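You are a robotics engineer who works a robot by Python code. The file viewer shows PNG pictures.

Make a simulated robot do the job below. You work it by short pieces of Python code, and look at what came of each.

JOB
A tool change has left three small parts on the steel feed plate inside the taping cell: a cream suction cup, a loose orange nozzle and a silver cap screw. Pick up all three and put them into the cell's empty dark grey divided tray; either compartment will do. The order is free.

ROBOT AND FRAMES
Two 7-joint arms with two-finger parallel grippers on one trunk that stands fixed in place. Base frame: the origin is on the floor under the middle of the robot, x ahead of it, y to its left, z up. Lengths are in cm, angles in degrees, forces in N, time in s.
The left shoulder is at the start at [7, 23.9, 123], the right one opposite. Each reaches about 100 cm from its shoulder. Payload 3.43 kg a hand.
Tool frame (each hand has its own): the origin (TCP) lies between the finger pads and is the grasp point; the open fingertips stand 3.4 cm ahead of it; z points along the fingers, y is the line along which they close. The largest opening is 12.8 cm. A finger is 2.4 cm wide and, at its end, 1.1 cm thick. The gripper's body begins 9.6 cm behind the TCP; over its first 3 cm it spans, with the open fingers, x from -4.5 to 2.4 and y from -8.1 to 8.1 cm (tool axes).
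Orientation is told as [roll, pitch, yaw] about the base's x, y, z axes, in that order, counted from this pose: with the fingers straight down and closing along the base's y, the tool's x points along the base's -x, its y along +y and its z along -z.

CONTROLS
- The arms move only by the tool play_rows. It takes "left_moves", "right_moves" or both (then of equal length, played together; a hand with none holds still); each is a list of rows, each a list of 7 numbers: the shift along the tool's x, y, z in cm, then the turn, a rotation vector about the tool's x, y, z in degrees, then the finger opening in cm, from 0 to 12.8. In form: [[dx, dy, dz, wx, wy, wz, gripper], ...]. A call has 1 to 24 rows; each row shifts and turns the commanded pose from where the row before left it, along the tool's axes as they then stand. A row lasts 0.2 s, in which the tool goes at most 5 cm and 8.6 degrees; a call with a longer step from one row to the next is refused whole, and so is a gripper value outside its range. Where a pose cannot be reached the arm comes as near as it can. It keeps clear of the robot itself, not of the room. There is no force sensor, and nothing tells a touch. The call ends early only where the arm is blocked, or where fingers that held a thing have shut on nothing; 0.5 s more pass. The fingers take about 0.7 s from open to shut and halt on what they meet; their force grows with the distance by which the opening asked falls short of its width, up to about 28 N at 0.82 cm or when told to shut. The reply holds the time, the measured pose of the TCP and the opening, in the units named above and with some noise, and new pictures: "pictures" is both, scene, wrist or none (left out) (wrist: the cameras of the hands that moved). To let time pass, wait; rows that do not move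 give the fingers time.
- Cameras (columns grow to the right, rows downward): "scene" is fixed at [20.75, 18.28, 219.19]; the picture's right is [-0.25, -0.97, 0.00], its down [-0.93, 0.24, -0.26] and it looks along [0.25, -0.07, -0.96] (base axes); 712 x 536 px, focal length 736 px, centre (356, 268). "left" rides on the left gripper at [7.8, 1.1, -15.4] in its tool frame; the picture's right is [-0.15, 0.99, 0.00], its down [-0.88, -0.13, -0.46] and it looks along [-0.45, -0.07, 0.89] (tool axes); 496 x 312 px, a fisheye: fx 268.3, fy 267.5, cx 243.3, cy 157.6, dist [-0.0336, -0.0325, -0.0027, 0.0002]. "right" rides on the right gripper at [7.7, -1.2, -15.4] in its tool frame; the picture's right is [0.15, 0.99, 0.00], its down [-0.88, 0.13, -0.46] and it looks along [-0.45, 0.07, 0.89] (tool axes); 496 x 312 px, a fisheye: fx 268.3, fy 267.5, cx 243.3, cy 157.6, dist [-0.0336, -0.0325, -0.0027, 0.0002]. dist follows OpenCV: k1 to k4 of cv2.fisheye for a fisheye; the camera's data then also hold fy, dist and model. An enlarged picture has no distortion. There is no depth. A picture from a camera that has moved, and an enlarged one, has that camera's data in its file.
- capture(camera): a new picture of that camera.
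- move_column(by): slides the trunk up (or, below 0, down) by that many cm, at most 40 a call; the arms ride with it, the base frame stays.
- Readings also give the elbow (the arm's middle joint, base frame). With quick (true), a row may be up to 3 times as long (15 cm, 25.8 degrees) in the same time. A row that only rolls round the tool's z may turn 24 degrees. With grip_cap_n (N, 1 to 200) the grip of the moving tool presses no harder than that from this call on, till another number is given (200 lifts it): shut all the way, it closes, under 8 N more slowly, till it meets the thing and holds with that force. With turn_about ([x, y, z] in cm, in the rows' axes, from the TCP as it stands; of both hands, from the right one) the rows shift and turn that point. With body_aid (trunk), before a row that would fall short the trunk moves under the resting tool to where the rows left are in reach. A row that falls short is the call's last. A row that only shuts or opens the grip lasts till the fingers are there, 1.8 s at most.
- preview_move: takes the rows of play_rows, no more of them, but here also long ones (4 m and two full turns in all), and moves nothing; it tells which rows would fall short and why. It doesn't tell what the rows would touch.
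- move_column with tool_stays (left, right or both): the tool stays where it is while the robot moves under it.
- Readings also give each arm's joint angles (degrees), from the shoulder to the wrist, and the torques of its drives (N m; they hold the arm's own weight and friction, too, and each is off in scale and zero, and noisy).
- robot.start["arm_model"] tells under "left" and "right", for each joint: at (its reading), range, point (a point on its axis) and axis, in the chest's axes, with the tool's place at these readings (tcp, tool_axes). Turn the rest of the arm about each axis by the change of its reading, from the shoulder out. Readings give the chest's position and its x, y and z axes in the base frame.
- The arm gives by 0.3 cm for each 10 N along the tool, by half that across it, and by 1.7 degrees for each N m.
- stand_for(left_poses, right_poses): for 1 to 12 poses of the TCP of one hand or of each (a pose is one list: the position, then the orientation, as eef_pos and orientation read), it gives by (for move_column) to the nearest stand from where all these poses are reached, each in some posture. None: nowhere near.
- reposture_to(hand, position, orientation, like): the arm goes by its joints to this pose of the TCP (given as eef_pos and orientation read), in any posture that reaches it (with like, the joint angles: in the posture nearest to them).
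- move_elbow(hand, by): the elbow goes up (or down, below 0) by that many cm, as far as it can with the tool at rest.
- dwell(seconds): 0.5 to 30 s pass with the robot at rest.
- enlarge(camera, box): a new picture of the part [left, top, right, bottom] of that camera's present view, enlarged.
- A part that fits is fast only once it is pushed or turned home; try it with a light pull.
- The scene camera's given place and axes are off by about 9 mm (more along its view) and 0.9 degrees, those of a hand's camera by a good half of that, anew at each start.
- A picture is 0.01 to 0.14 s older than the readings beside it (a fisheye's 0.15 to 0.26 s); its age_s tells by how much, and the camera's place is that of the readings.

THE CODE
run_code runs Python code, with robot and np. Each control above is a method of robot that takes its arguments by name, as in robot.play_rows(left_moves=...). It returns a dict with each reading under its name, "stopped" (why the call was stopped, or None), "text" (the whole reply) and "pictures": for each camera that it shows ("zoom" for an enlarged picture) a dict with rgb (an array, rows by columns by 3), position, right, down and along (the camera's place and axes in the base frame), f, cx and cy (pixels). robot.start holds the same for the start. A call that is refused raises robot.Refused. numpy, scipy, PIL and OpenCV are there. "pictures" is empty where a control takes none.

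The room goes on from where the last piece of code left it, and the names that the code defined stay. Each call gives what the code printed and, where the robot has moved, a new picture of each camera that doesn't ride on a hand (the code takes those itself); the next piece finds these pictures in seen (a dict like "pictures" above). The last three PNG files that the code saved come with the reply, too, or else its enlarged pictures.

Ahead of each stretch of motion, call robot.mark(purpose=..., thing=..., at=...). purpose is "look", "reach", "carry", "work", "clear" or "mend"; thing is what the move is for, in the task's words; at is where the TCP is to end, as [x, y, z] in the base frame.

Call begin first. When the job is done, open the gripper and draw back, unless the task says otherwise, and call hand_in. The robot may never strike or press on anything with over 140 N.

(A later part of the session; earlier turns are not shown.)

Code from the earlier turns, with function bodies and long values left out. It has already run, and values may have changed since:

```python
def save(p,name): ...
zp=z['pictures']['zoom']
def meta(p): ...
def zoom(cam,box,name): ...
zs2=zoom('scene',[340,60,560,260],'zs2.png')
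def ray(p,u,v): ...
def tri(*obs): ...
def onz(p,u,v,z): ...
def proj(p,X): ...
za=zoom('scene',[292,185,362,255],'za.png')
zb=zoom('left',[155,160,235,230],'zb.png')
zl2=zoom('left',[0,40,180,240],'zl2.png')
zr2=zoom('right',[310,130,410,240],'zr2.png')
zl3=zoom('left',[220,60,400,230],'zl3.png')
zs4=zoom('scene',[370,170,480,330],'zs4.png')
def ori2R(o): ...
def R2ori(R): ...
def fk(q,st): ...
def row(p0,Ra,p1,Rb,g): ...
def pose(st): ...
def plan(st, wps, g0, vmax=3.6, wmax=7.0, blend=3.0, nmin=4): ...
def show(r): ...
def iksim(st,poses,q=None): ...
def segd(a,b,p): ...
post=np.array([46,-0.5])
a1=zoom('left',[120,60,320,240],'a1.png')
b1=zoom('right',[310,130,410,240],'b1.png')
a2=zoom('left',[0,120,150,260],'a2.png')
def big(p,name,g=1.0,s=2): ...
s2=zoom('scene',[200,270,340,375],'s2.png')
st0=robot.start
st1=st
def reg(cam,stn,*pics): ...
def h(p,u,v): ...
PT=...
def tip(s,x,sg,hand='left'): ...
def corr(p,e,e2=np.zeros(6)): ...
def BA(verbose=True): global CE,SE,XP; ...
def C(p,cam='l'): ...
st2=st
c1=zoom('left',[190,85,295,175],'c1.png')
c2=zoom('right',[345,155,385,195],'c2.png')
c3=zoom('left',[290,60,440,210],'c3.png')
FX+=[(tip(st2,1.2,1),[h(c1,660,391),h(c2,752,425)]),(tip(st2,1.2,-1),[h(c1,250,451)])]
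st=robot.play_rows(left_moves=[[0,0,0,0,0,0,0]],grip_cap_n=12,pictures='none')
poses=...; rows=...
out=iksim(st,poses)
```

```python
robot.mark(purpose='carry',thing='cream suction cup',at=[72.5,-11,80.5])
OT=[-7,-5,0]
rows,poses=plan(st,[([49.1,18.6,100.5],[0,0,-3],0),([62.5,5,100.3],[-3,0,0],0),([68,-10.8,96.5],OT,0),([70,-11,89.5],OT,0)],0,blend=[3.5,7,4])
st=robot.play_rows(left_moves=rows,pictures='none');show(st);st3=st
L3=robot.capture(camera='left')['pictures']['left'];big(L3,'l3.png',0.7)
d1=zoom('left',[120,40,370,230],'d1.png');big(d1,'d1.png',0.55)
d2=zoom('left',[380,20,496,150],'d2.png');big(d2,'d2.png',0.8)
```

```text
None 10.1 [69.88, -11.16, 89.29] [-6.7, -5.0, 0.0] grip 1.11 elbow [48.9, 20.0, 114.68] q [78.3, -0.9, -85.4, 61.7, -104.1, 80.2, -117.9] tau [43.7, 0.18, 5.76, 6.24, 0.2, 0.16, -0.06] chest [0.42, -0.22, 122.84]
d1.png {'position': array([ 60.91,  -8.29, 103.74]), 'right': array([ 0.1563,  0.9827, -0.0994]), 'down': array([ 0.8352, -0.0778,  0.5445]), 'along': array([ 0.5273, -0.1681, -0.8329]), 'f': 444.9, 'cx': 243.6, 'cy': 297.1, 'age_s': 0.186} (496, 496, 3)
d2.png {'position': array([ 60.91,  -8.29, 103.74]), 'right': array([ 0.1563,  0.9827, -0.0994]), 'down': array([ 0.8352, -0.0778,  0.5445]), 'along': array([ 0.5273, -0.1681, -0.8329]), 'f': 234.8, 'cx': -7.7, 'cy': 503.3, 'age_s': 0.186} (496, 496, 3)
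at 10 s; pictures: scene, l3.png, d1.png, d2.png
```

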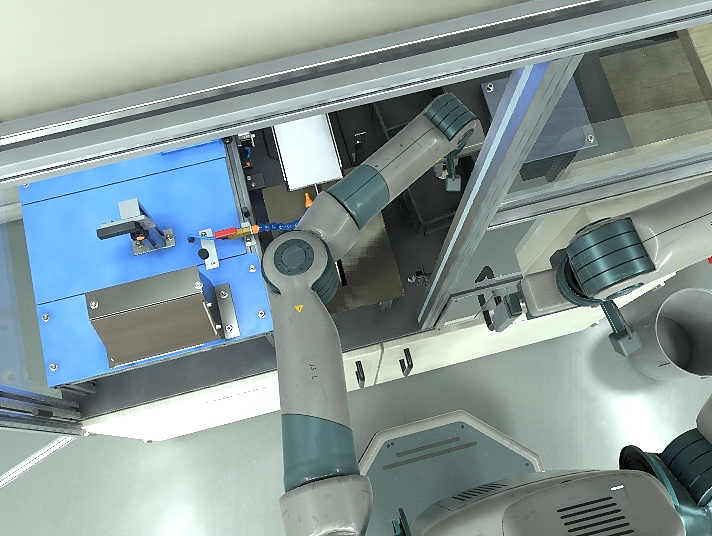

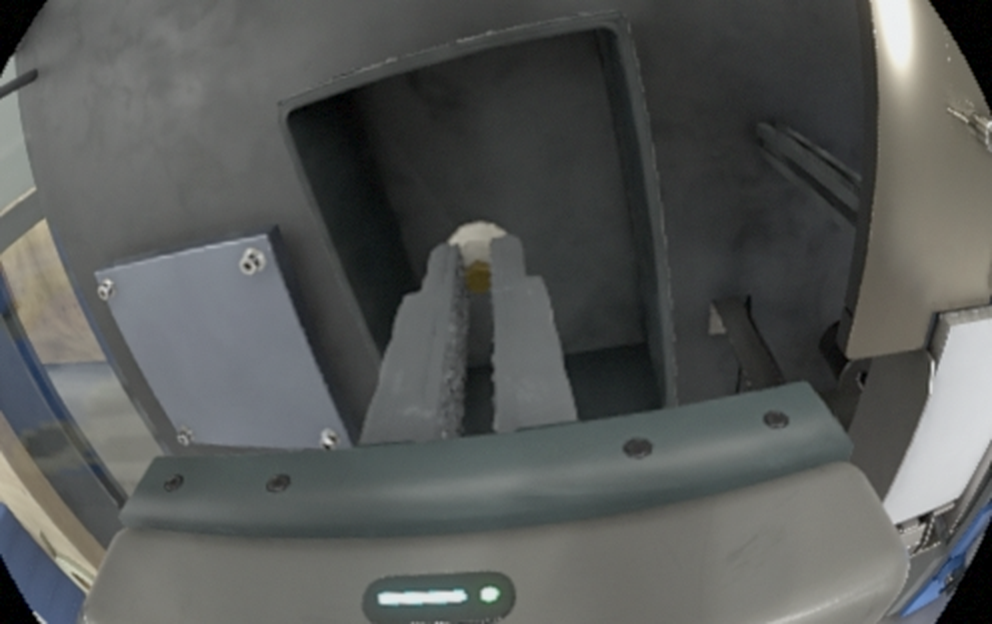

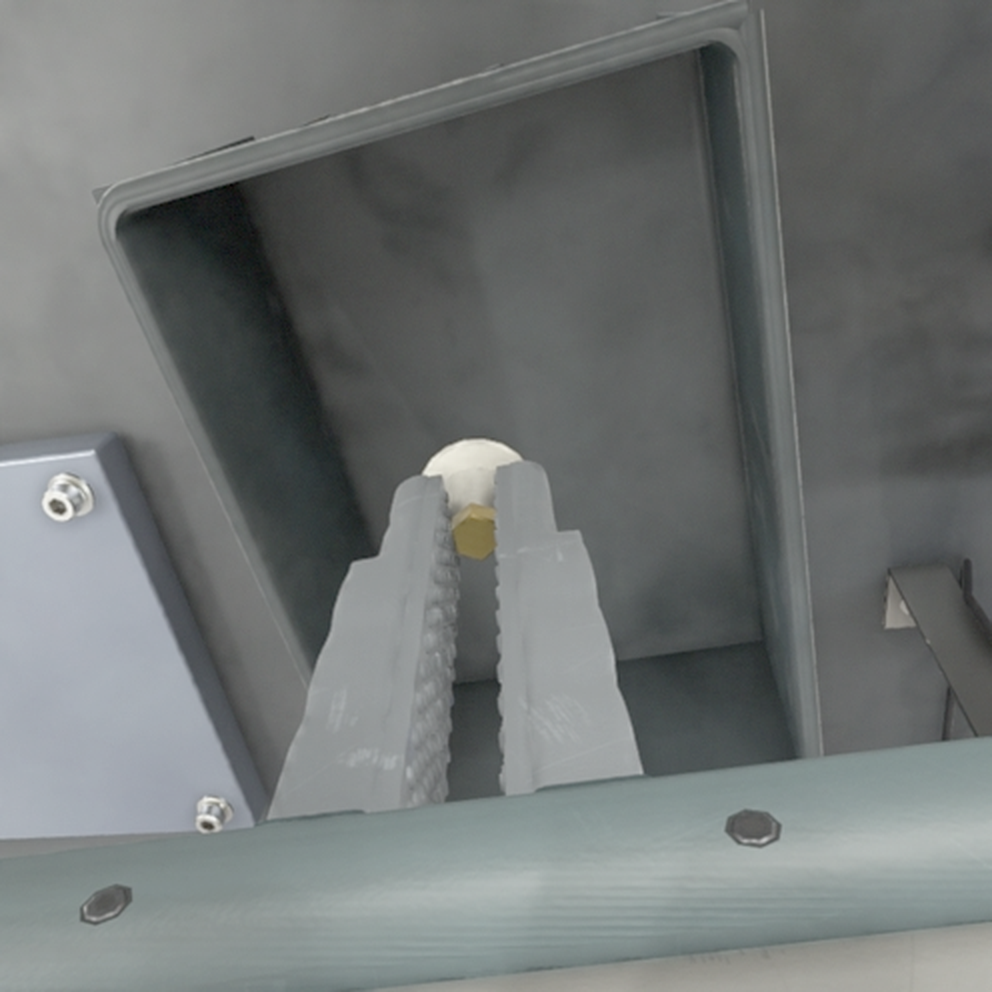

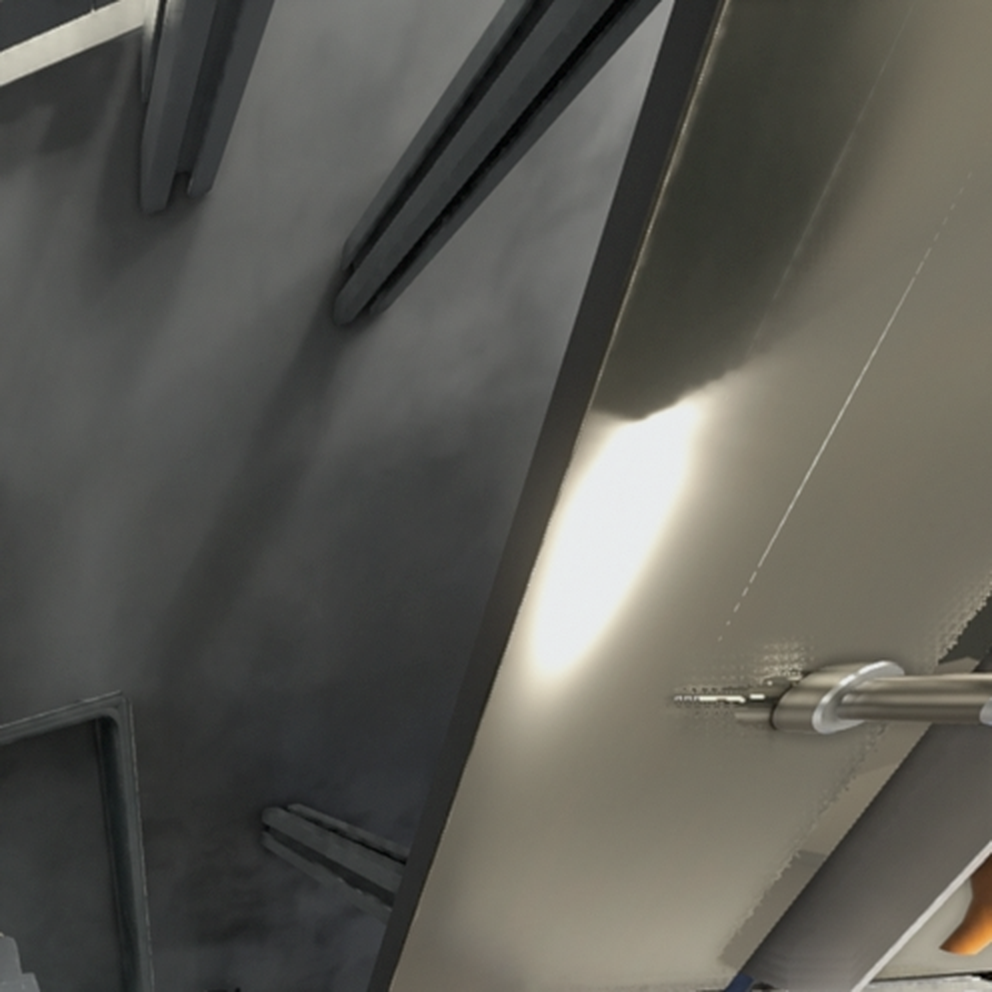

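```python
reg('l','l3',L3,d1,d2)
PT['trayNL'].append(h(d1,755,15));PT['trayNR'].append(h(d1,100,195));PT['gs'].append(h(L3,104,291))
PT['gs2']=[h(d1,60,504),h(a2,651,546),h(zl2,680,735)]
PT['gs3']=[h(d1,209,821),(zs2,464,70)]
PT['plFR']=[h(L3,846,358),(zp,440,42)]
BA()
for z in (73.5,74,74.5,75,75.5):
    print(z,'hand: -y wall',onz(*h(C(d1),245,190),z),onz(*h(C(d1),368,545),z),'+y',onz(*h(C(d1),699,55),z),onz(*h(C(d1),762,642),z),'div',onz(*h(C(d1),455,683),z))
    print('    scene',onz(C(zs2),405,310,z),onz(C(zs2),346,180,z),onz(C(zs2),202,226,z))
print('rim',[onz(*h(C(d1),*uv),83.6) for uv in [(118,228),(738,48),(308,672),(800,755)]])
big(zs2,'zs2.png',0.55)
d3=zoom('left',[465,40,496,90],'d3.png');big(d3,'d3.png',0.8)
d4=zoom('left',[410,130,496,260],'d4.png');big(d4,'d4.png',0.8)
```

```text
cost 31.58902502108766 110
{'s': array([-0.5 ,  0.03,  0.36, -0.23,  0.03,  0.05]), 'l': array([ 0.28,  0.23, -0.62,  0.  ,  0.01,  0.25]), 'r': array([-0.85, -0.57, -0.09, -0.09,  0.47,  0.18])}
bs [50.1  28.45 91.34] [0.07 0.06 0.14]
brn [48.88 34.51 91.61] [0.08 0.08 0.14]
brf [55.23 34.11 91.67] [0.1  0.1  0.16]
bsf [58.63 28.19 91.37] [0.17 0.08 0.26]
bc [46.85 26.87 90.39] [0.07 0.06 0.15]
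plNL [47.31 23.37 89.39] [0.06 0.05 0.14]
plNR [47.28  2.93 89.47] [0.08 0.1  0.22]
leg [46.82 26.1  73.92] [0.1  0.09 0.28]
noztip [59.97 15.59 89.77] [0.09 0.05 0.16]
hex [49.22 18.52 92.02] [0.11 0.05 0.28]
cup [49.27 18.52 89.23] [0.12 0.05 0.33]
trayNL [61.35 -4.83 83.39] [0.08 0.07 0.19]
trayNR [ 62.48 -19.13  83.61] [0.1  0.15 0.26]
gs [ 72.81 -45.47  76.69] [0.21 0.32 0.33]
sw [48.01  2.52 98.05] [0.08 0.09 0.17]
post [44.74 -0.47 73.33] [0.1  0.13 0.36]
screwtop [63.67  9.64 92.22] [0.13 0.08 0.24]
gs2 [ 72.86 -28.8   76.56] [0.24 0.36 0.46]
gs3 [ 89.68 -28.67  76.58] [0.26 0.21 0.33]
plFR [73.49  2.83 89.64] [0.11 0.08 0.18]
73.5 hand: -y wall [ 63.87 -19.6   73.5 ] [ 77.48 -18.65  73.5 ] +y [62.35 -4.94 73.5 ] [83.79 -3.1  73.5 ] div [ 84.86 -16.37  73.5 ]
    scene [ 72.27 -18.99  73.5 ] [ 84.18 -17.6   73.5 ] [83.18 -5.35 73.5 ]
74 hand: -y wall [ 63.82 -19.41  74.  ] [ 77.21 -18.48  74.  ] +y [62.33 -4.99 74.  ] [83.42 -3.18 74.  ] div [ 84.47 -16.24  74.  ]
    scene [ 72.09 -18.86  74.  ] [ 83.96 -17.48  74.  ] [82.97 -5.27 74.  ]
74.5 hand: -y wall [ 63.77 -19.22  74.5 ] [ 76.94 -18.31  74.5 ] +y [62.3  -5.04 74.5 ] [83.04 -3.26 74.5 ] div [ 84.08 -16.1   74.5 ]
    scene [ 71.92 -18.73  74.5 ] [ 83.74 -17.35  74.5 ] [82.76 -5.18 74.5 ]
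75 hand: -y wall [ 63.72 -19.03  75.  ] [ 76.67 -18.13  75.  ] +y [62.28 -5.09 75.  ] [82.67 -3.33 75.  ] div [ 83.69 -15.96  75.  ]
    scene [ 71.74 -18.6   75.  ] [ 83.52 -17.23  75.  ] [82.54 -5.1  75.  ]
75.5 hand: -y wall [ 63.67 -18.84  75.5 ] [ 76.4  -17.96  75.5 ] +y [62.25 -5.13 75.5 ] [82.3  -3.41 75.5 ] div [ 83.3  -15.83  75.5 ]
    scene [ 71.56 -18.47  75.5 ] [ 83.31 -17.1   75.5 ] [82.33 -5.02 75.5 ]
rim [array([ 63.2, -19. ,  83.6]), array([61.85, -5.17, 83.6 ]), array([ 76.19, -18.05,  83.6 ]), array([80.62, -3.55, 83.6 ])]
d3.png {'position': array([ 60.91,  -8.29, 103.74]), 'right': array([ 0.1563,  0.9827, -0.0994]), 'down': array([ 0.8352, -0.0778,  0.5445]), 'along': array([ 0.5273, -0.1681, -0.8329]), 'f': 280.7, 'cx': -106.1, 'cy': 601.7, 'age_s': 0.186} (496, 496, 3)
d4.png {'position': array([ 60.91,  -8.29, 103.74]), 'right': array([ 0.1563,  0.9827, -0.0994]), 'down': array([ 0.8352, -0.0778,  0.5445]), 'along': array([ 0.5273, -0.1681, -0.8329]), 'f': 213.5, 'cx': 37.9, 'cy': 37.9, 'age_s': 0.186} (496, 496, 3)
at 10 s; pictures: zs2.png, d3.png, d4.png
```

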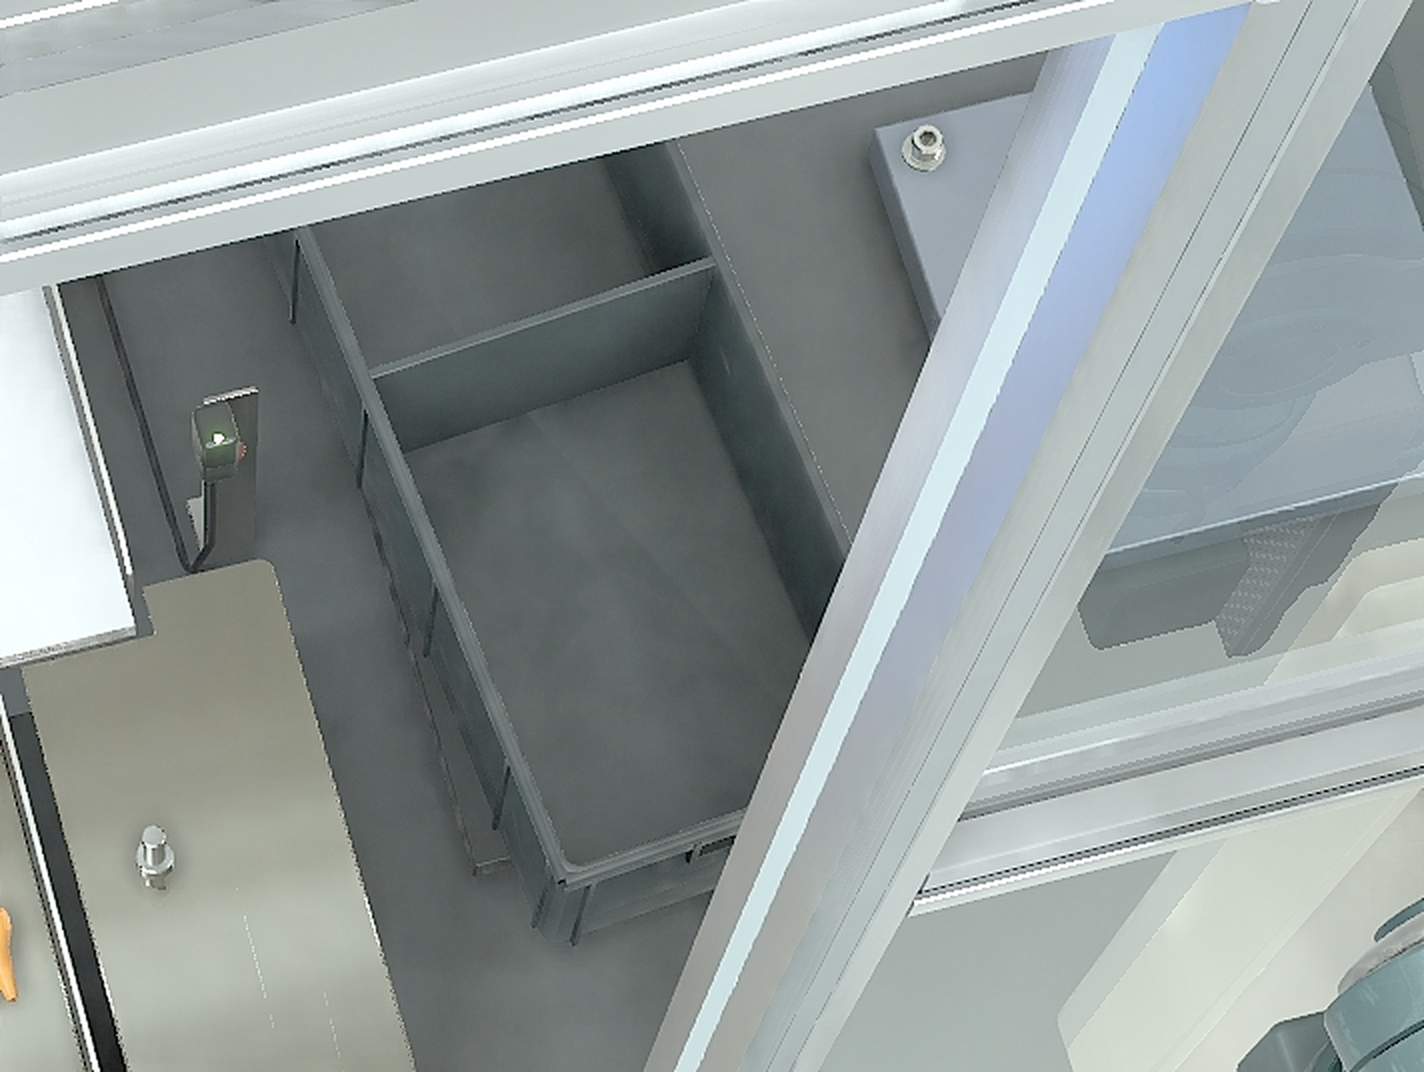

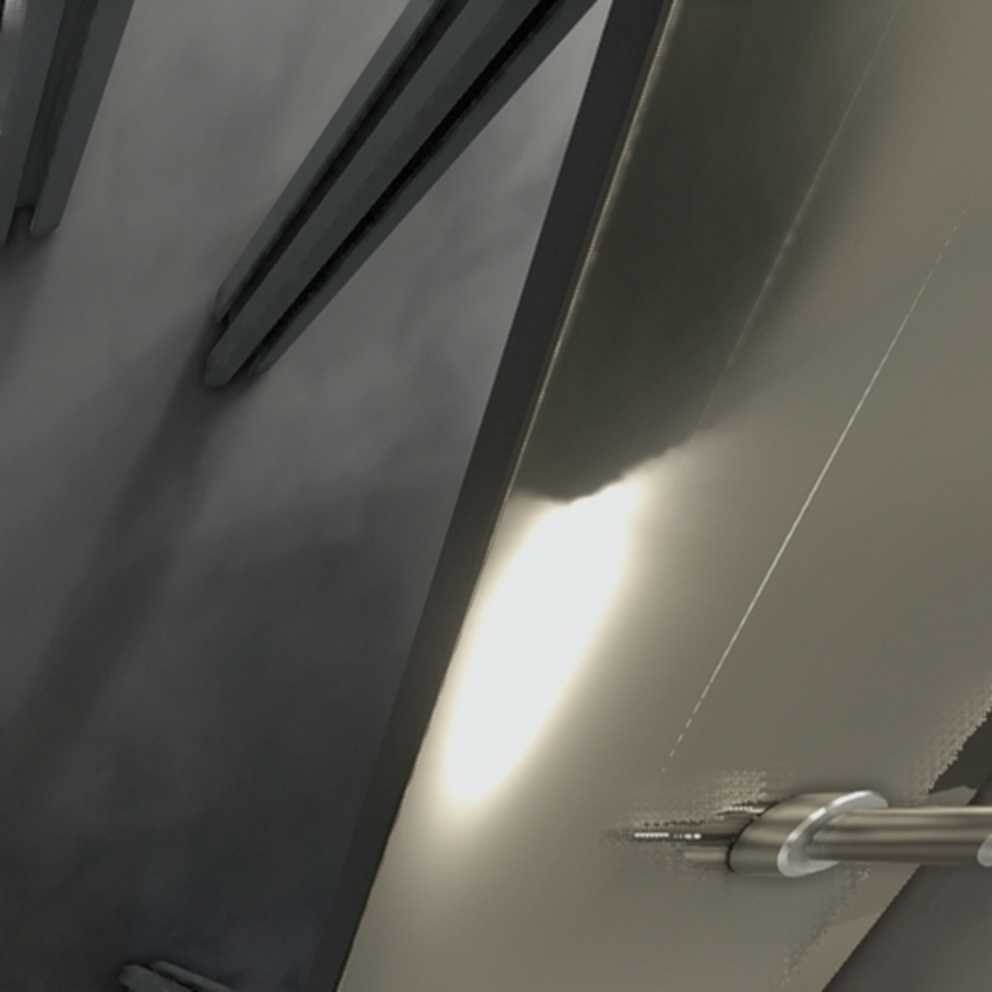

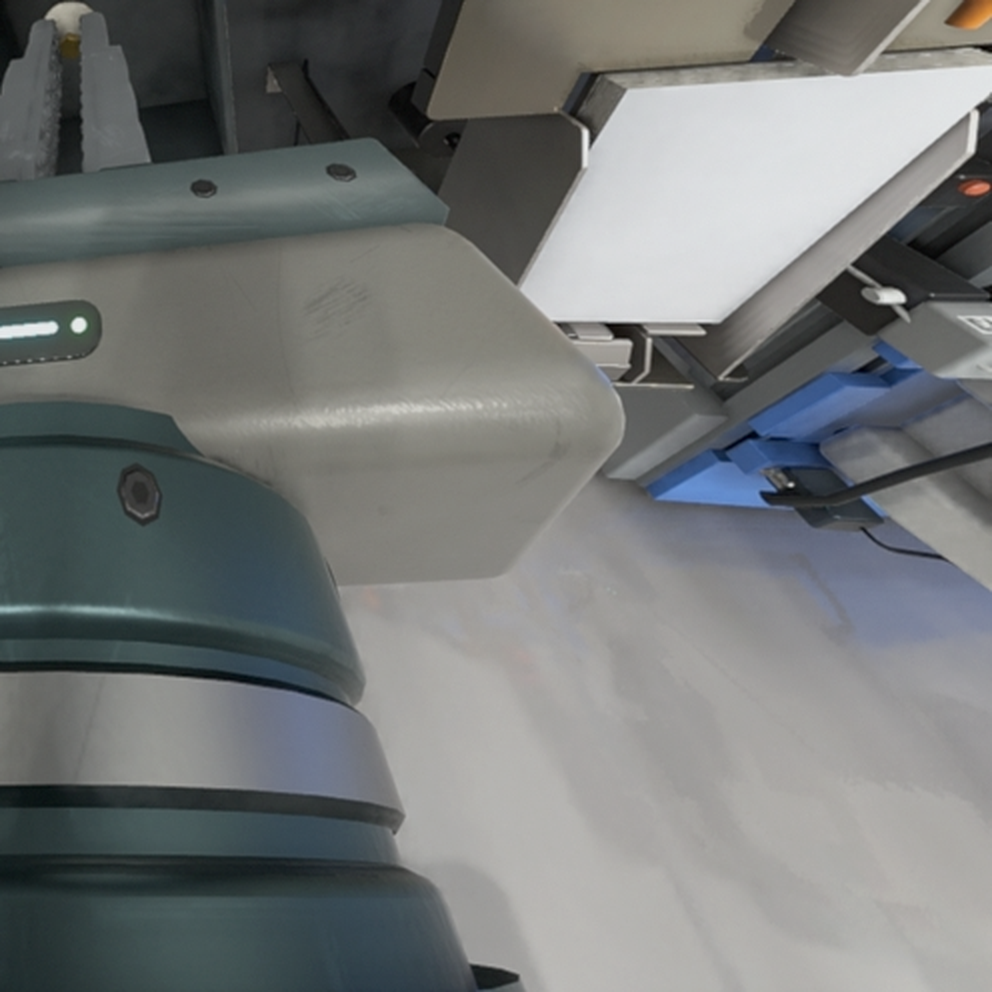

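```python
robot.mark(purpose='carry',thing='cream suction cup',at=[72.3,-11.2,80.6])
rows,poses=plan(st,[([72.3,-11.2,80.6],[-6,-5,0],0)],0,vmax=2.6)
out=iksim(st,poses);q,pts=out[-1];print(q.round(),pts[3].round(1),segd(pts[3][:2],pts[5][:2],post))
pv=robot.preview_move(left_moves=rows)['text'];print(pv)
if 'every row is in reach' in pv:
    st=robot.play_rows(left_moves=rows,pictures='none');show(st);st4=st
    e1=zoom('left',[110,10,380,220],'e1.png');big(e1,'e1.png',0.55)
```

```text
[  72.   -7.  -87.   43. -106.   73. -129.] [ 47.2  15.2 110.3] 11.722420331525816
every row is in reach
None 11.9 [72.37, -11.2, 80.92] [-6.0, -4.7, -0.1] grip 1.11 elbow [47.19, 15.74, 110.57] q [72.8, -6.7, -87.7, 44.8, -105.3, 73.0, -128.0] tau [38.43, -0.42, 4.2, 3.25, -0.18, -0.08, -0.08] chest [0.36, -0.12, 123.0]
e1.png {'position': array([63.28, -8.48, 95.42]), 'right': array([ 0.1562,  0.9836, -0.0902]), 'down': array([ 0.8383, -0.0838,  0.5387]), 'along': array([ 0.5223, -0.1597, -0.8376]), 'f': 378.4, 'cx': 243.6, 'cy': 334.0, 'age_s': 0.182} (496, 496, 3)
at 12 s; pictures: scene, e1.png
```

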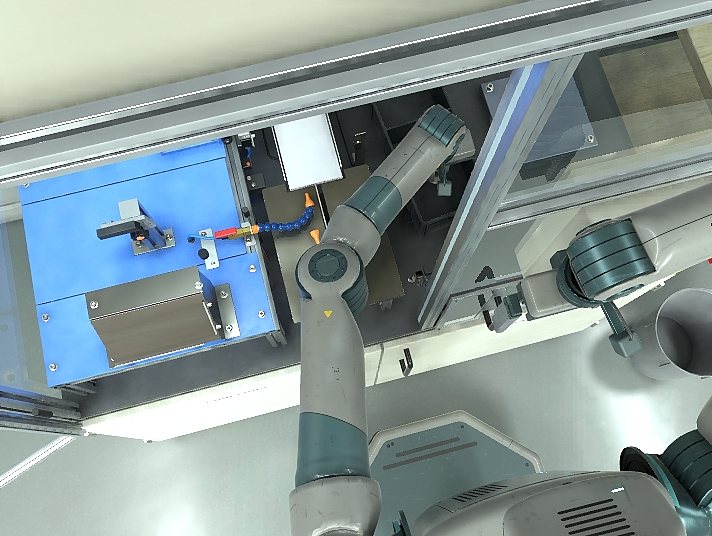

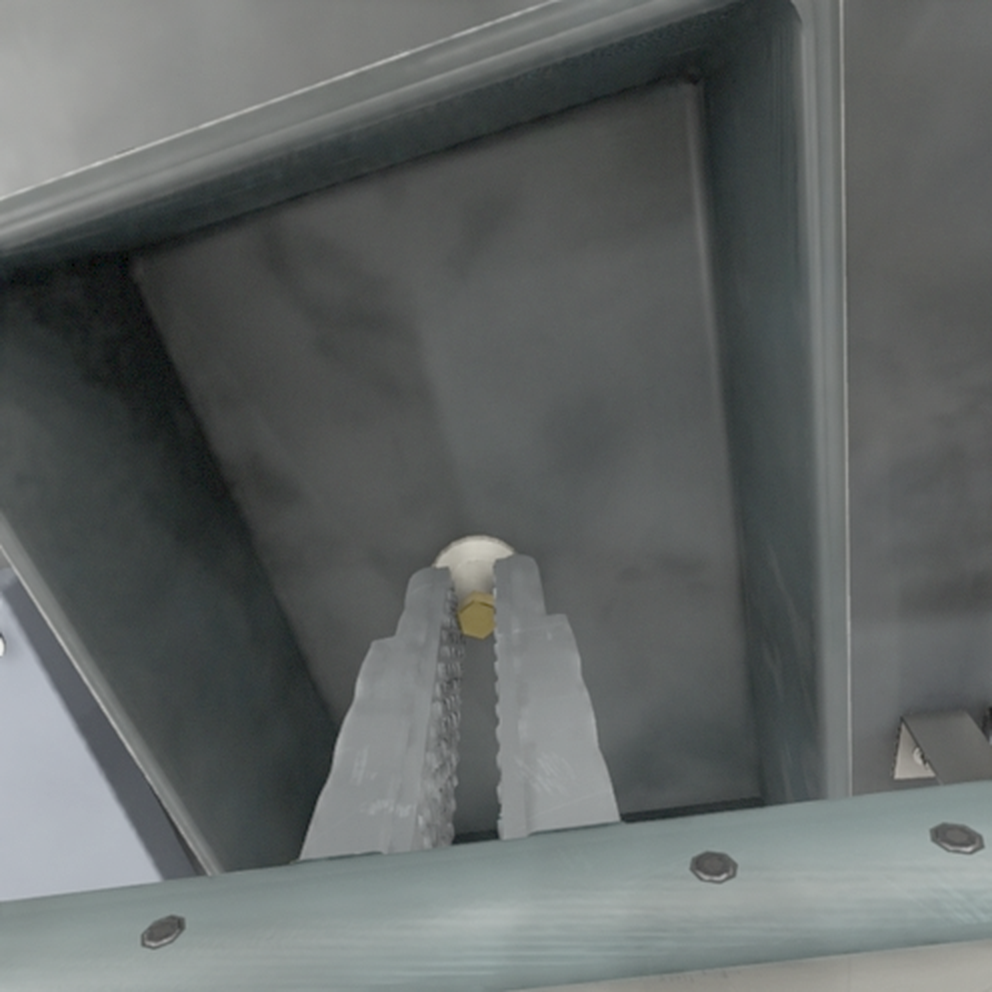

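```python
reg('l','l4',e1)
for z in (74.5,75,75.5,76):
    print(z,[onz(*h(C(e1),*uv),z) for uv in [(130,258),(335,735),(703,80),(760,797)]])
robot.mark(purpose='clear',thing='cream suction cup',at=[70,-10,92])
st=robot.play_rows(left_moves=[[0,0,0,0,0,0,3.4]],pictures='none');show(st)
e2=zoom('left',[190,85,295,175],'e2.png');big(e2,'e2.png',0.7,1)
```

```text
74.5 [array([ 63.04, -19.53,  74.5 ]), array([ 78.9 , -18.32,  74.5 ]), array([61.79, -4.96, 74.5 ]), array([83.19, -3.17, 74.5 ])]
75 [array([ 63.04, -19.27,  75.  ]), array([ 78.54, -18.09,  75.  ]), array([61.82, -5.03, 75.  ]), array([82.72, -3.28, 75.  ])]
75.5 [array([ 63.05, -19.  ,  75.5 ]), array([ 78.17, -17.85,  75.5 ]), array([61.85, -5.11, 75.5 ]), array([82.26, -3.4 , 75.5 ])]
76 [array([ 63.05, -18.74,  76.  ]), array([ 77.81, -17.61,  76.  ]), array([61.89, -5.18, 76.  ]), array([81.79, -3.51, 76.  ])]
None 12.8 [72.47, -11.23, 80.47] [-5.9, -5.1, 0.0] grip 3.44 elbow [46.99, 15.73, 110.45] q [72.6, -6.6, -88.0, 45.0, -105.7, 72.7, -127.7] tau [43.12, -1.25, 4.89, 5.72, 0.22, 0.2, -0.01] chest [0.47, -0.2, 122.95]
e2.png {'position': array([63.24, -8.38, 95.02]), 'right': array([ 0.1564,  0.9835, -0.0903]), 'down': array([ 0.836 , -0.0831,  0.5423]), 'along': array([ 0.5259, -0.1603, -0.8353]), 'f': 1213.9, 'cx': 251.9, 'cy': 379.6, 'age_s': 0.179} (496, 496, 3)
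at 13 s; pictures: scene, e2.png
```

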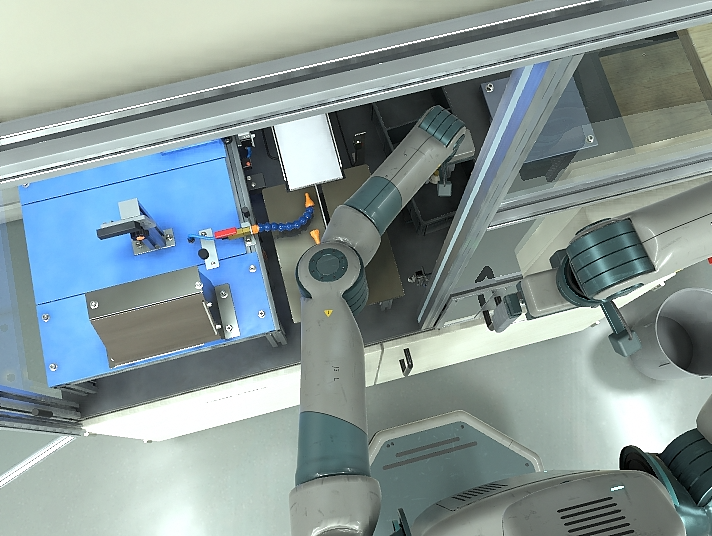

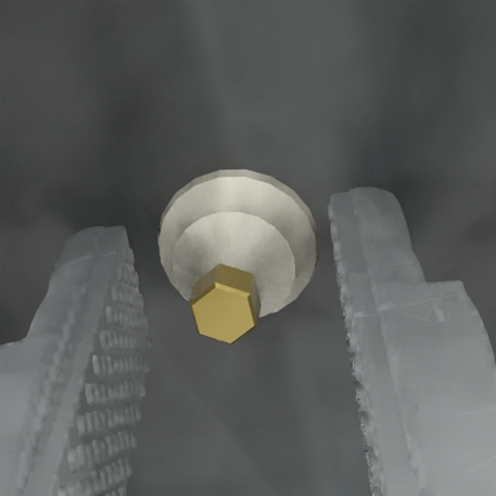

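```python
print('screw head top',tri(h(C(d3),833,835),(C(za),501.5,268),(C(zb),152,247)),'top',tri((C(za),500,237),(C(zb),136,290)))
for z in (90.5,91,91.5,92): print('rail',z,onz(*h(C(d2),858,992),z),onz(*h(C(d2),990,852),z),onz(C(za),270,10,z),onz(C(za),404,530,z))
robot.mark(purpose='clear',thing='cream suction cup',at=[70.5,-9.5,92])
rows,poses=plan(st,[([71.9,-10.6,86],[-6,-5,0],3.4),([68.5,-7.5,99.5],[-4,-2,0],3.4),([63.65,9.65,100.5],[0,0,0],2.6),([63.65,9.65,97.8],[0,0,0],2.6)],3.4,blend=[2,6,2.4])
robot.mark(purpose='reach',thing='silver cap screw',at=[63.65,9.65,94.0])
for p,R in poses:print(p.round(1))
st=robot.play_rows(left_moves=rows,pictures='none');show(st);st5=st
L5=robot.capture(camera='left')['pictures']['left'];big(L5,'l5.png',0.8)
f1=zoom('left',[200,50,360,190],'f1.png');big(f1,'f1.png',0.8)
```

```text
screw head top (array([63.61,  9.67, 90.24]), [0.05, 0.03, 0.02]) top (array([63.68,  9.64, 92.21]), [0.0, 0.0])
rail 90.5 [71.53 14.39 90.5 ] [67.55 14.33 90.5 ] [71.29 13.5  90.5 ] [57.73 13.52 90.5 ]
rail 91 [71.14 13.58 91.  ] [67.31 13.53 91.  ] [71.09 13.52 91.  ] [57.58 13.54 91.  ]
rail 91.5 [70.76 12.78 91.5 ] [67.06 12.72 91.5 ] [70.89 13.54 91.5 ] [57.44 13.56 91.5 ]
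rail 92 [70.37 11.97 92.  ] [66.82 11.92 92.  ] [70.7  13.57 92.  ] [57.3  13.58 92.  ]
[ 72.4 -11.1  81.6]
[ 72.1 -10.8  84. ]
[ 71.5 -10.3  87.5]
[70.7 -9.5 90.8]
[69.8 -8.7 94.2]
[68.8 -7.2 97.3]
[67.7 -4.5 99.3]
[66.7 -1.2 99.9]
[ 65.7   2.2 100.1]
[ 64.8   5.7 100.3]
[ 63.9   8.7 100.2]
[63.7  9.6 98.6]
[63.6  9.6 97.8]
None 16.5 [63.44, 9.87, 97.86] [-0.1, 0.1, -0.1] grip 2.81 elbow [46.78, 39.28, 119.07] q [83.7, 25.5, -82.2, 92.9, -95.5, 95.1, -113.3] tau [40.31, 2.18, 6.38, 3.17, 0.25, 0.41, -0.1] chest [0.47, -0.0, 122.92]
f1.png {'position': array([ 55.73,  10.89, 113.29]), 'right': array([ 0.1469,  0.9891, -0.0017]), 'down': array([ 0.8819, -0.1302,  0.4533]), 'along': array([ 0.4481, -0.0681, -0.8914]), 'f': 730.8, 'cx': 126.9, 'cy': 370.5, 'age_s': 0.17} (496, 496, 3)
at 17 s; pictures: scene, l5.png, f1.png
```

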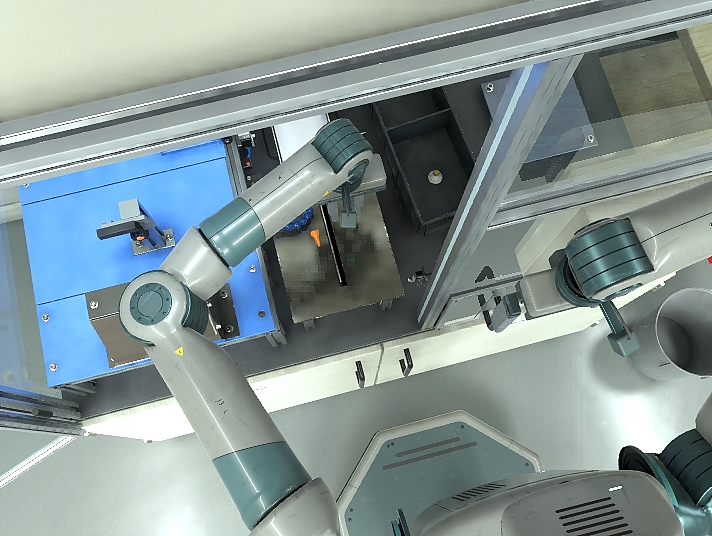

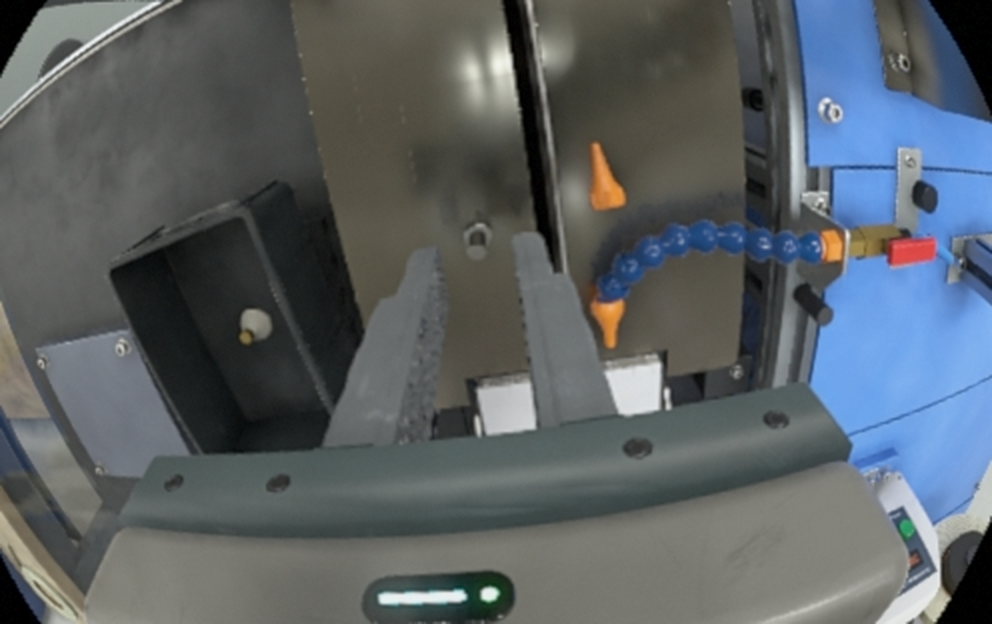

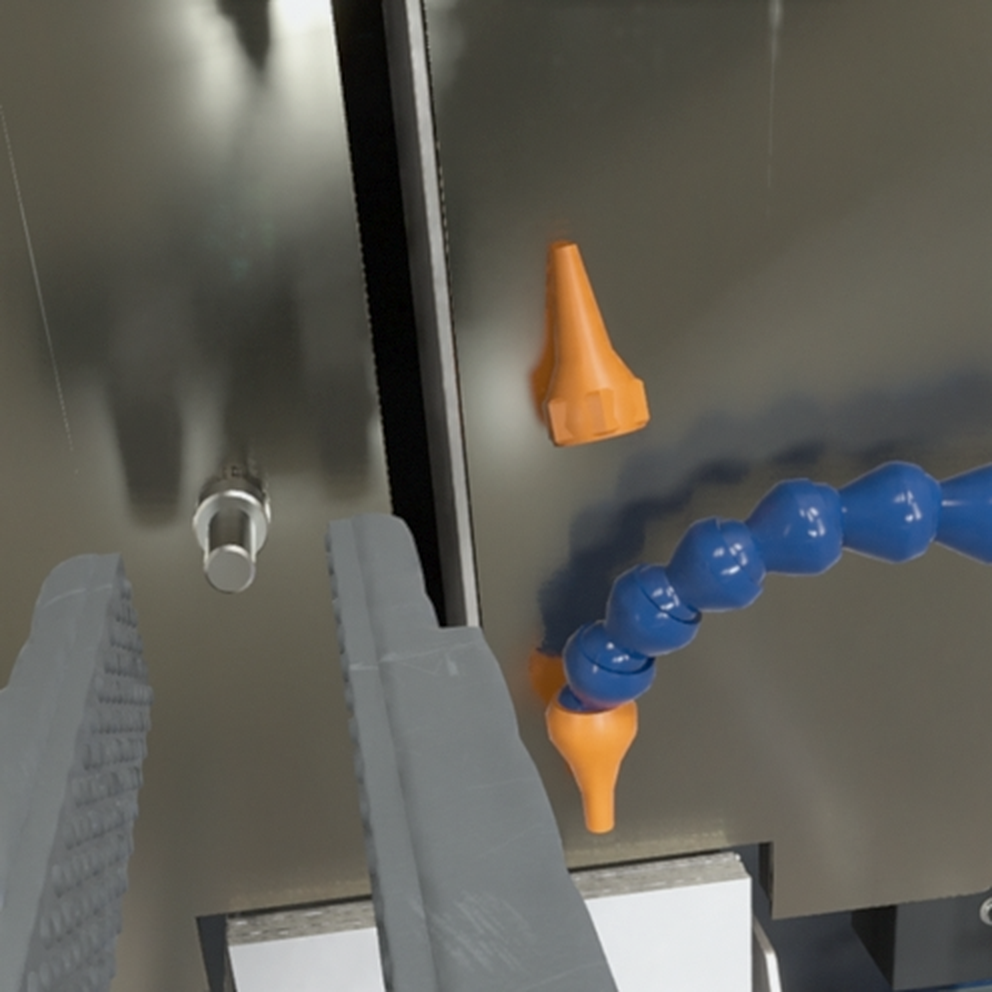

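```python
reg('l','l5',L5,f1)
PT['screwtop'].append(h(f1,230,568));PT['noztip'].append(h(f1,565,243))
PT['nozbase']=[h(f1,602,431),(zb,347,209),(za,259,352)]
PT['head']=[h(f1,231,522),(za,501.5,268),(zb,152,247),h(d3,833,835)];reg('l','l3',d3)
PT['hosetip']=[h(f1,599,829),(za,201,66)]
PT['bsf'].append(h(L5,835,112))
BA()
print('screw by this view',onz(*h(C(f1),230,568),92.2))
for nm,a,b in [('b1',(608,663),(223,192)),('b2',(652,610),(204,236)),('b3',(717,564),(170,270)),('b4',(794,527),(127,301)),('b5',(893,511),(72,316))]:
    print(nm,tri(h(C(f1),*a),(C(za),*b)))
print('rail',[onz(*h(C(f1),*uv),91.02) for uv in [(404,0),(422,0),(463,600),(477,600)]])
sx=XP['screwtop']
robot.mark(purpose='reach',thing='silver cap screw',at=[float(sx[0]),float(sx[1]),94.0])
rows,_=plan(st,[([sx[0],sx[1],94.05],[0,0,0],2.6)],2.6,vmax=2.0,nmin=3)
st=robot.play_rows(left_moves=rows,pictures='none');show(st)
f2=zoom('left',[190,85,295,175],'f2.png')
```

```text
cost 35.363364643959684 125
{'s': array([-0.53,  0.06,  0.4 , -0.22,  0.05,  0.04]), 'l': array([ 0.29,  0.23, -0.63, -0.05,  0.01,  0.21]), 'r': array([-0.85, -0.57, -0.09, -0.1 ,  0.47,  0.16])}
bs [50.09 28.44 91.36] [0.07 0.06 0.14]
brn [48.87 34.5  91.63] [0.07 0.08 0.14]
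brf [55.22 34.11 91.69] [0.1  0.09 0.16]
bsf [58.58 28.17 91.45] [0.11 0.07 0.17]
bc [46.84 26.87 90.41] [0.07 0.06 0.15]
plNL [47.31 23.36 89.4 ] [0.06 0.05 0.14]
plNR [47.28  2.93 89.51] [0.08 0.09 0.22]
leg [46.82 26.08 73.95] [0.1  0.09 0.27]
noztip [59.96 15.58 89.8 ] [0.07 0.05 0.14]
hex [49.21 18.52 92.06] [0.11 0.05 0.27]
cup [49.26 18.52 89.28] [0.11 0.05 0.33]
trayNL [61.33 -4.83 83.44] [0.08 0.07 0.18]
trayNR [ 62.46 -19.09  83.69] [0.1  0.15 0.25]
gs [ 72.81 -45.43  76.78] [0.2  0.31 0.31]
sw [48.    2.53 98.08] [0.08 0.09 0.16]
post [44.74 -0.47 73.39] [0.1  0.13 0.36]
screwtop [63.64  9.65 92.28] [0.1  0.06 0.2 ]
gs2 [ 72.81 -28.71  76.7 ] [0.24 0.35 0.44]
gs3 [ 89.69 -28.65  76.61] [0.25 0.2  0.32]
plFR [73.47  2.84 89.64] [0.11 0.08 0.18]
nozbase [62.77 15.82 90.8 ] [0.09 0.06 0.18]
head [63.58  9.66 90.26] [0.07 0.06 0.13]
hosetip [70.16 15.45 90.86] [0.16 0.07 0.27]
screw by this view [63.66  9.65 92.2 ]
b1 (array([66.85, 15.72, 90.92]), [0.03, 0.03])
b2 (array([65.76, 16.41, 91.33]), [0.0, 0.0])
b3 (array([65.  , 17.41, 91.63]), [0.02, 0.02])
b4 (array([64.46, 18.57, 91.81]), [0.0, 0.0])
b5 (array([64.25, 19.91, 92.3 ]), [0.0, 0.0])
rail [array([56.13, 13.3 , 91.02]), array([56.17, 13.55, 91.02]), array([65.24, 13.35, 91.02]), array([65.28, 13.58, 91.02])]
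None 17.9 [63.68, 9.73, 94.1] [-0.1, 0.1, -0.1] grip 2.81 elbow [46.58, 38.94, 116.95] q [80.9, 25.0, -83.7, 91.6, -98.2, 92.4, -114.2] tau [39.94, 2.54, 7.0, 4.0, 0.12, 0.15, -0.18] chest [0.47, -0.01, 122.92]
f2.png {'position': array([ 56.15,  10.81, 109.53]), 'right': array([ 0.1483,  0.9889, -0.0014]), 'down': array([ 0.8809, -0.1314,  0.4547]), 'along': array([ 0.4495, -0.0687, -0.8906]), 'f': 1213.9, 'cx': 251.9, 'cy': 379.6, 'age_s': 0.2} (496, 496, 3)
at 18 s; pictures: scene, f2.png
```

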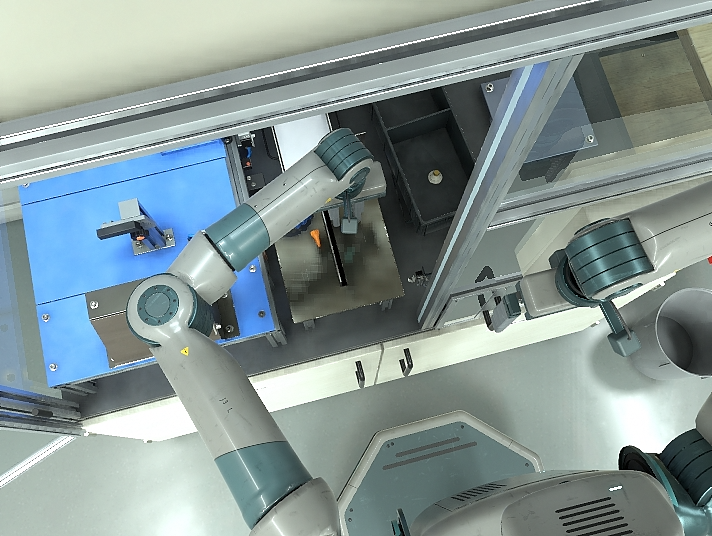

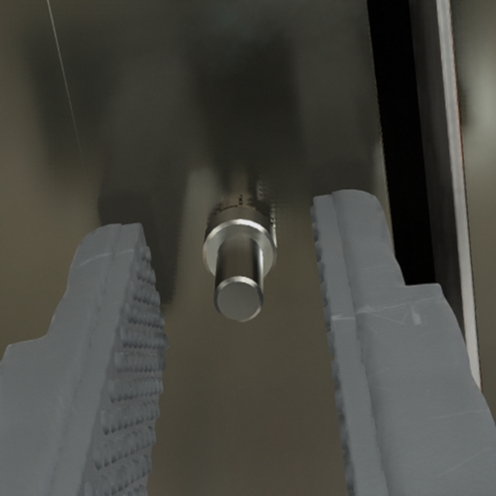

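```python
st=robot.play_rows(left_moves=[[0,0,0,0,0,0,0]],grip_cap_n=12,pictures='none');show(st);st6=st
f3=zoom('left',[200,50,370,190],'f3.png');big(f3,'f3.png',0.8)
```

```text
None 19.7 [63.64, 9.72, 94.08] [-0.2, -0.1, -0.2] grip 1.21 elbow [46.88, 39.28, 116.99] q [80.8, 25.1, -83.7, 92.0, -98.5, 92.3, -114.0] tau [38.92, 2.81, 7.28, 5.11, 0.26, 0.44, -0.06] chest [0.47, -0.01, 122.92]
f3.png {'position': array([ 55.89,  10.72, 109.35]), 'right': array([ 0.1496,  0.9887, -0.003 ]), 'down': array([ 0.8787, -0.1316,  0.4589]), 'along': array([ 0.4534, -0.0714, -0.8885]), 'f': 678.2, 'cx': 117.7, 'cy': 363.6, 'age_s': 0.196} (496, 496, 3)
at 20 s; pictures: scene, f3.png
```

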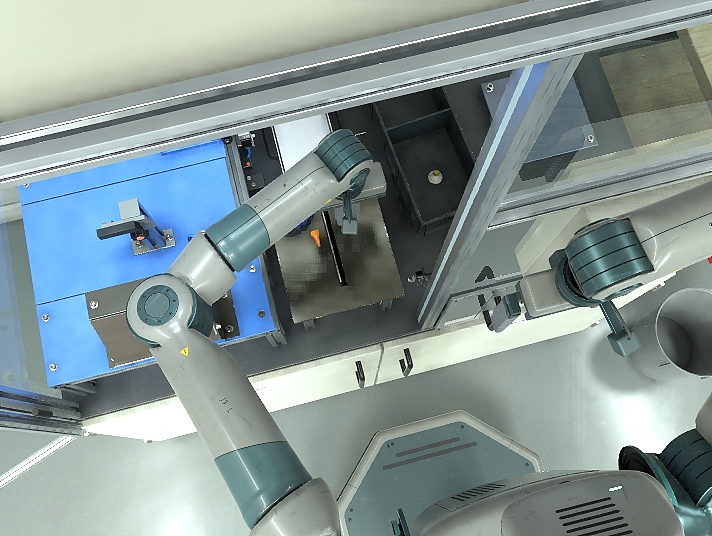

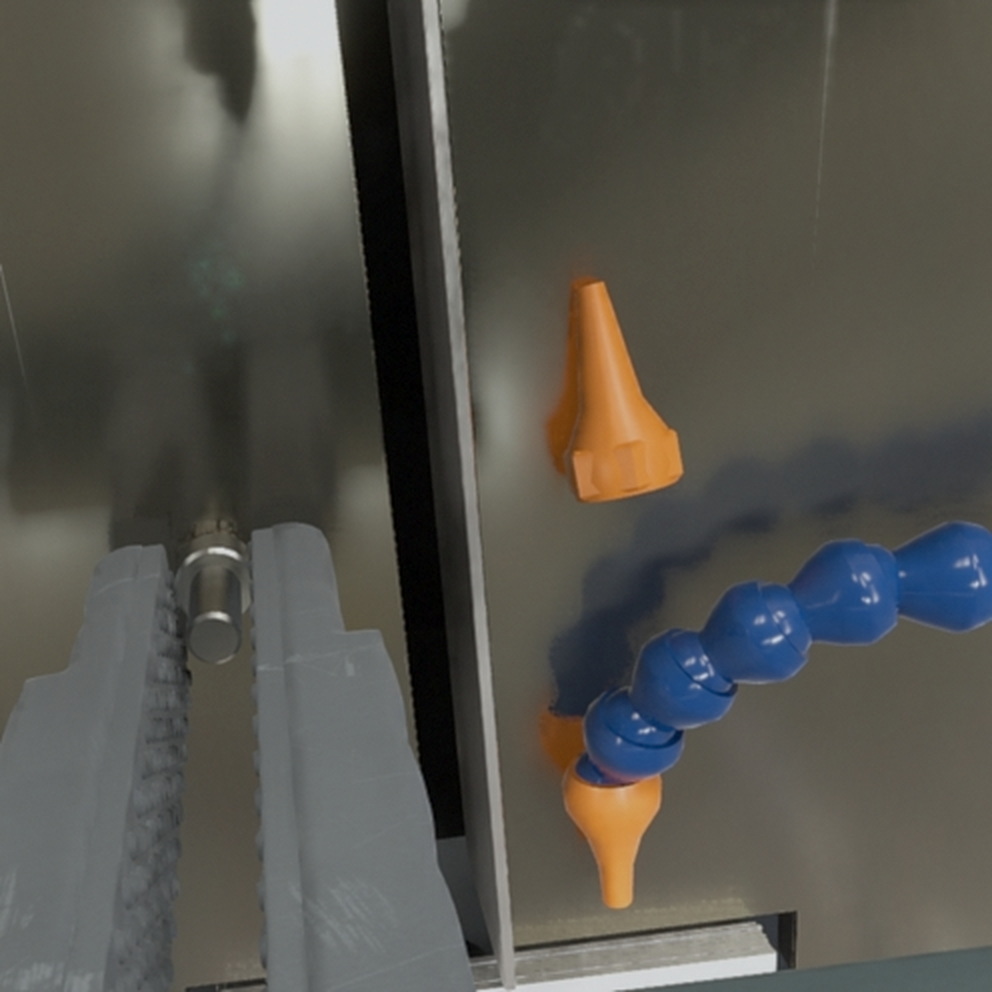

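```python
def tip(s,x,sg,hand='left'):
    return np.array(s[hand+'_eef_pos'])+ori2R(s[hand+'_orientation'])@np.array([x,sg*(s[hand+'_grip_width']+0.17)/2,3.4])
FX=[(tip(st1,1.2,1),[h(a1,768,350),(b1,376,226),h(s2,1038,406)]),(tip(st0,1.2,1),[h(zl3,470,346)]),(tip(st1,1.2,-1),[h(a1,439,400)]),(tip(st0,1.2,-1),[h(zl2,942,545)]),
(tip(st1,-1.2,1),[(b1,351,263)]),(tip(st0,-1.2,-1),[h(zl2,960,612)]),(tip(st0,1.2,1,'right'),[h(zr2,185,128)]),(tip(st0,-1.2,1,'right'),[h(zr2,123,316)]),
(tip(st2,1.2,1),[h(c1,660,391),h(c2,752,425)]),(tip(st2,1.2,-1),[h(c1,250,451)])]
reg('l','l6',f3);reg('l','l6a',f2)
PT['noztip'].append(h(f3,592,282));PT['screwtop'].append((f2,239,300));PT['head'].append((f2,240,251))
BA()
g1=zoom('left',[215,110,265,160],'g1.png');big(g1,'g1.png',0.8)
g2=zoom('right',[270,170,350,240],'g2.png');big(g2,'g2.png',0.7)
```

```text
cost 38.4994925402548 129
{'s': array([-0.57,  0.06,  0.28, -0.23,  0.07,  0.04]), 'l': array([ 0.28,  0.25, -0.8 , -0.03,  0.02,  0.23]), 'r': array([-0.81, -0.57, -0.14, -0.11,  0.5 ,  0.18])}
bs [50.04 28.45 91.5 ] [0.07 0.06 0.14]
brn [48.81 34.51 91.78] [0.07 0.08 0.14]
brf [55.17 34.12 91.82] [0.1  0.09 0.15]
bsf [58.51 28.17 91.61] [0.11 0.07 0.17]
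bc [46.79 26.88 90.54] [0.07 0.06 0.15]
plNL [47.25 23.37 89.55] [0.06 0.05 0.13]
plNR [47.21  2.95 89.69] [0.08 0.09 0.22]
leg [46.75 26.09 74.12] [0.1  0.09 0.27]
noztip [59.87 15.59 89.97] [0.07 0.05 0.13]
hex [49.15 18.53 92.22] [0.11 0.05 0.27]
cup [49.2  18.53 89.44] [0.11 0.05 0.33]
trayNL [61.26 -4.81 83.6 ] [0.08 0.07 0.18]
trayNR [ 62.39 -19.07  83.84] [0.1  0.15 0.25]
gs [ 72.74 -45.41  76.91] [0.2  0.31 0.31]
sw [47.93  2.56 98.25] [0.08 0.09 0.16]
post [44.67 -0.46 73.55] [0.1  0.13 0.36]
screwtop [63.56  9.68 92.47] [0.1  0.06 0.2 ]
gs2 [ 72.74 -28.69  76.83] [0.24 0.35 0.43]
gs3 [ 89.61 -28.64  76.75] [0.25 0.2  0.32]
plFR [73.4   2.86 89.8 ] [0.11 0.08 0.18]
nozbase [62.69 15.84 90.98] [0.09 0.06 0.18]
head [63.52  9.68 90.42] [0.07 0.06 0.13]
hosetip [70.09 15.47 91.02] [0.16 0.07 0.27]
g1.png {'position': array([ 55.89,  10.72, 109.35]), 'right': array([ 0.1496,  0.9887, -0.003 ]), 'down': array([ 0.8787, -0.1316,  0.4589]), 'along': array([ 0.4534, -0.0714, -0.8885]), 'f': 1850.3, 'cx': 270.9, 'cy': 406.7, 'age_s': 0.196} (496, 496, 3)
g2.png {'position': array([ 26.57, -12.94, 136.6 ]), 'right': array([-1.448e-01,  9.895e-01,  4.000e-04]), 'down': array([0.8817, 0.1288, 0.4539]), 'along': array([ 0.449 ,  0.0661, -0.891 ]), 'f': 1454.8, 'cx': -145.6, 'cy': -34.3, 'age_s': 0.179} (496, 496, 3)
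at 20 s; pictures: g1.png, g2.png
```

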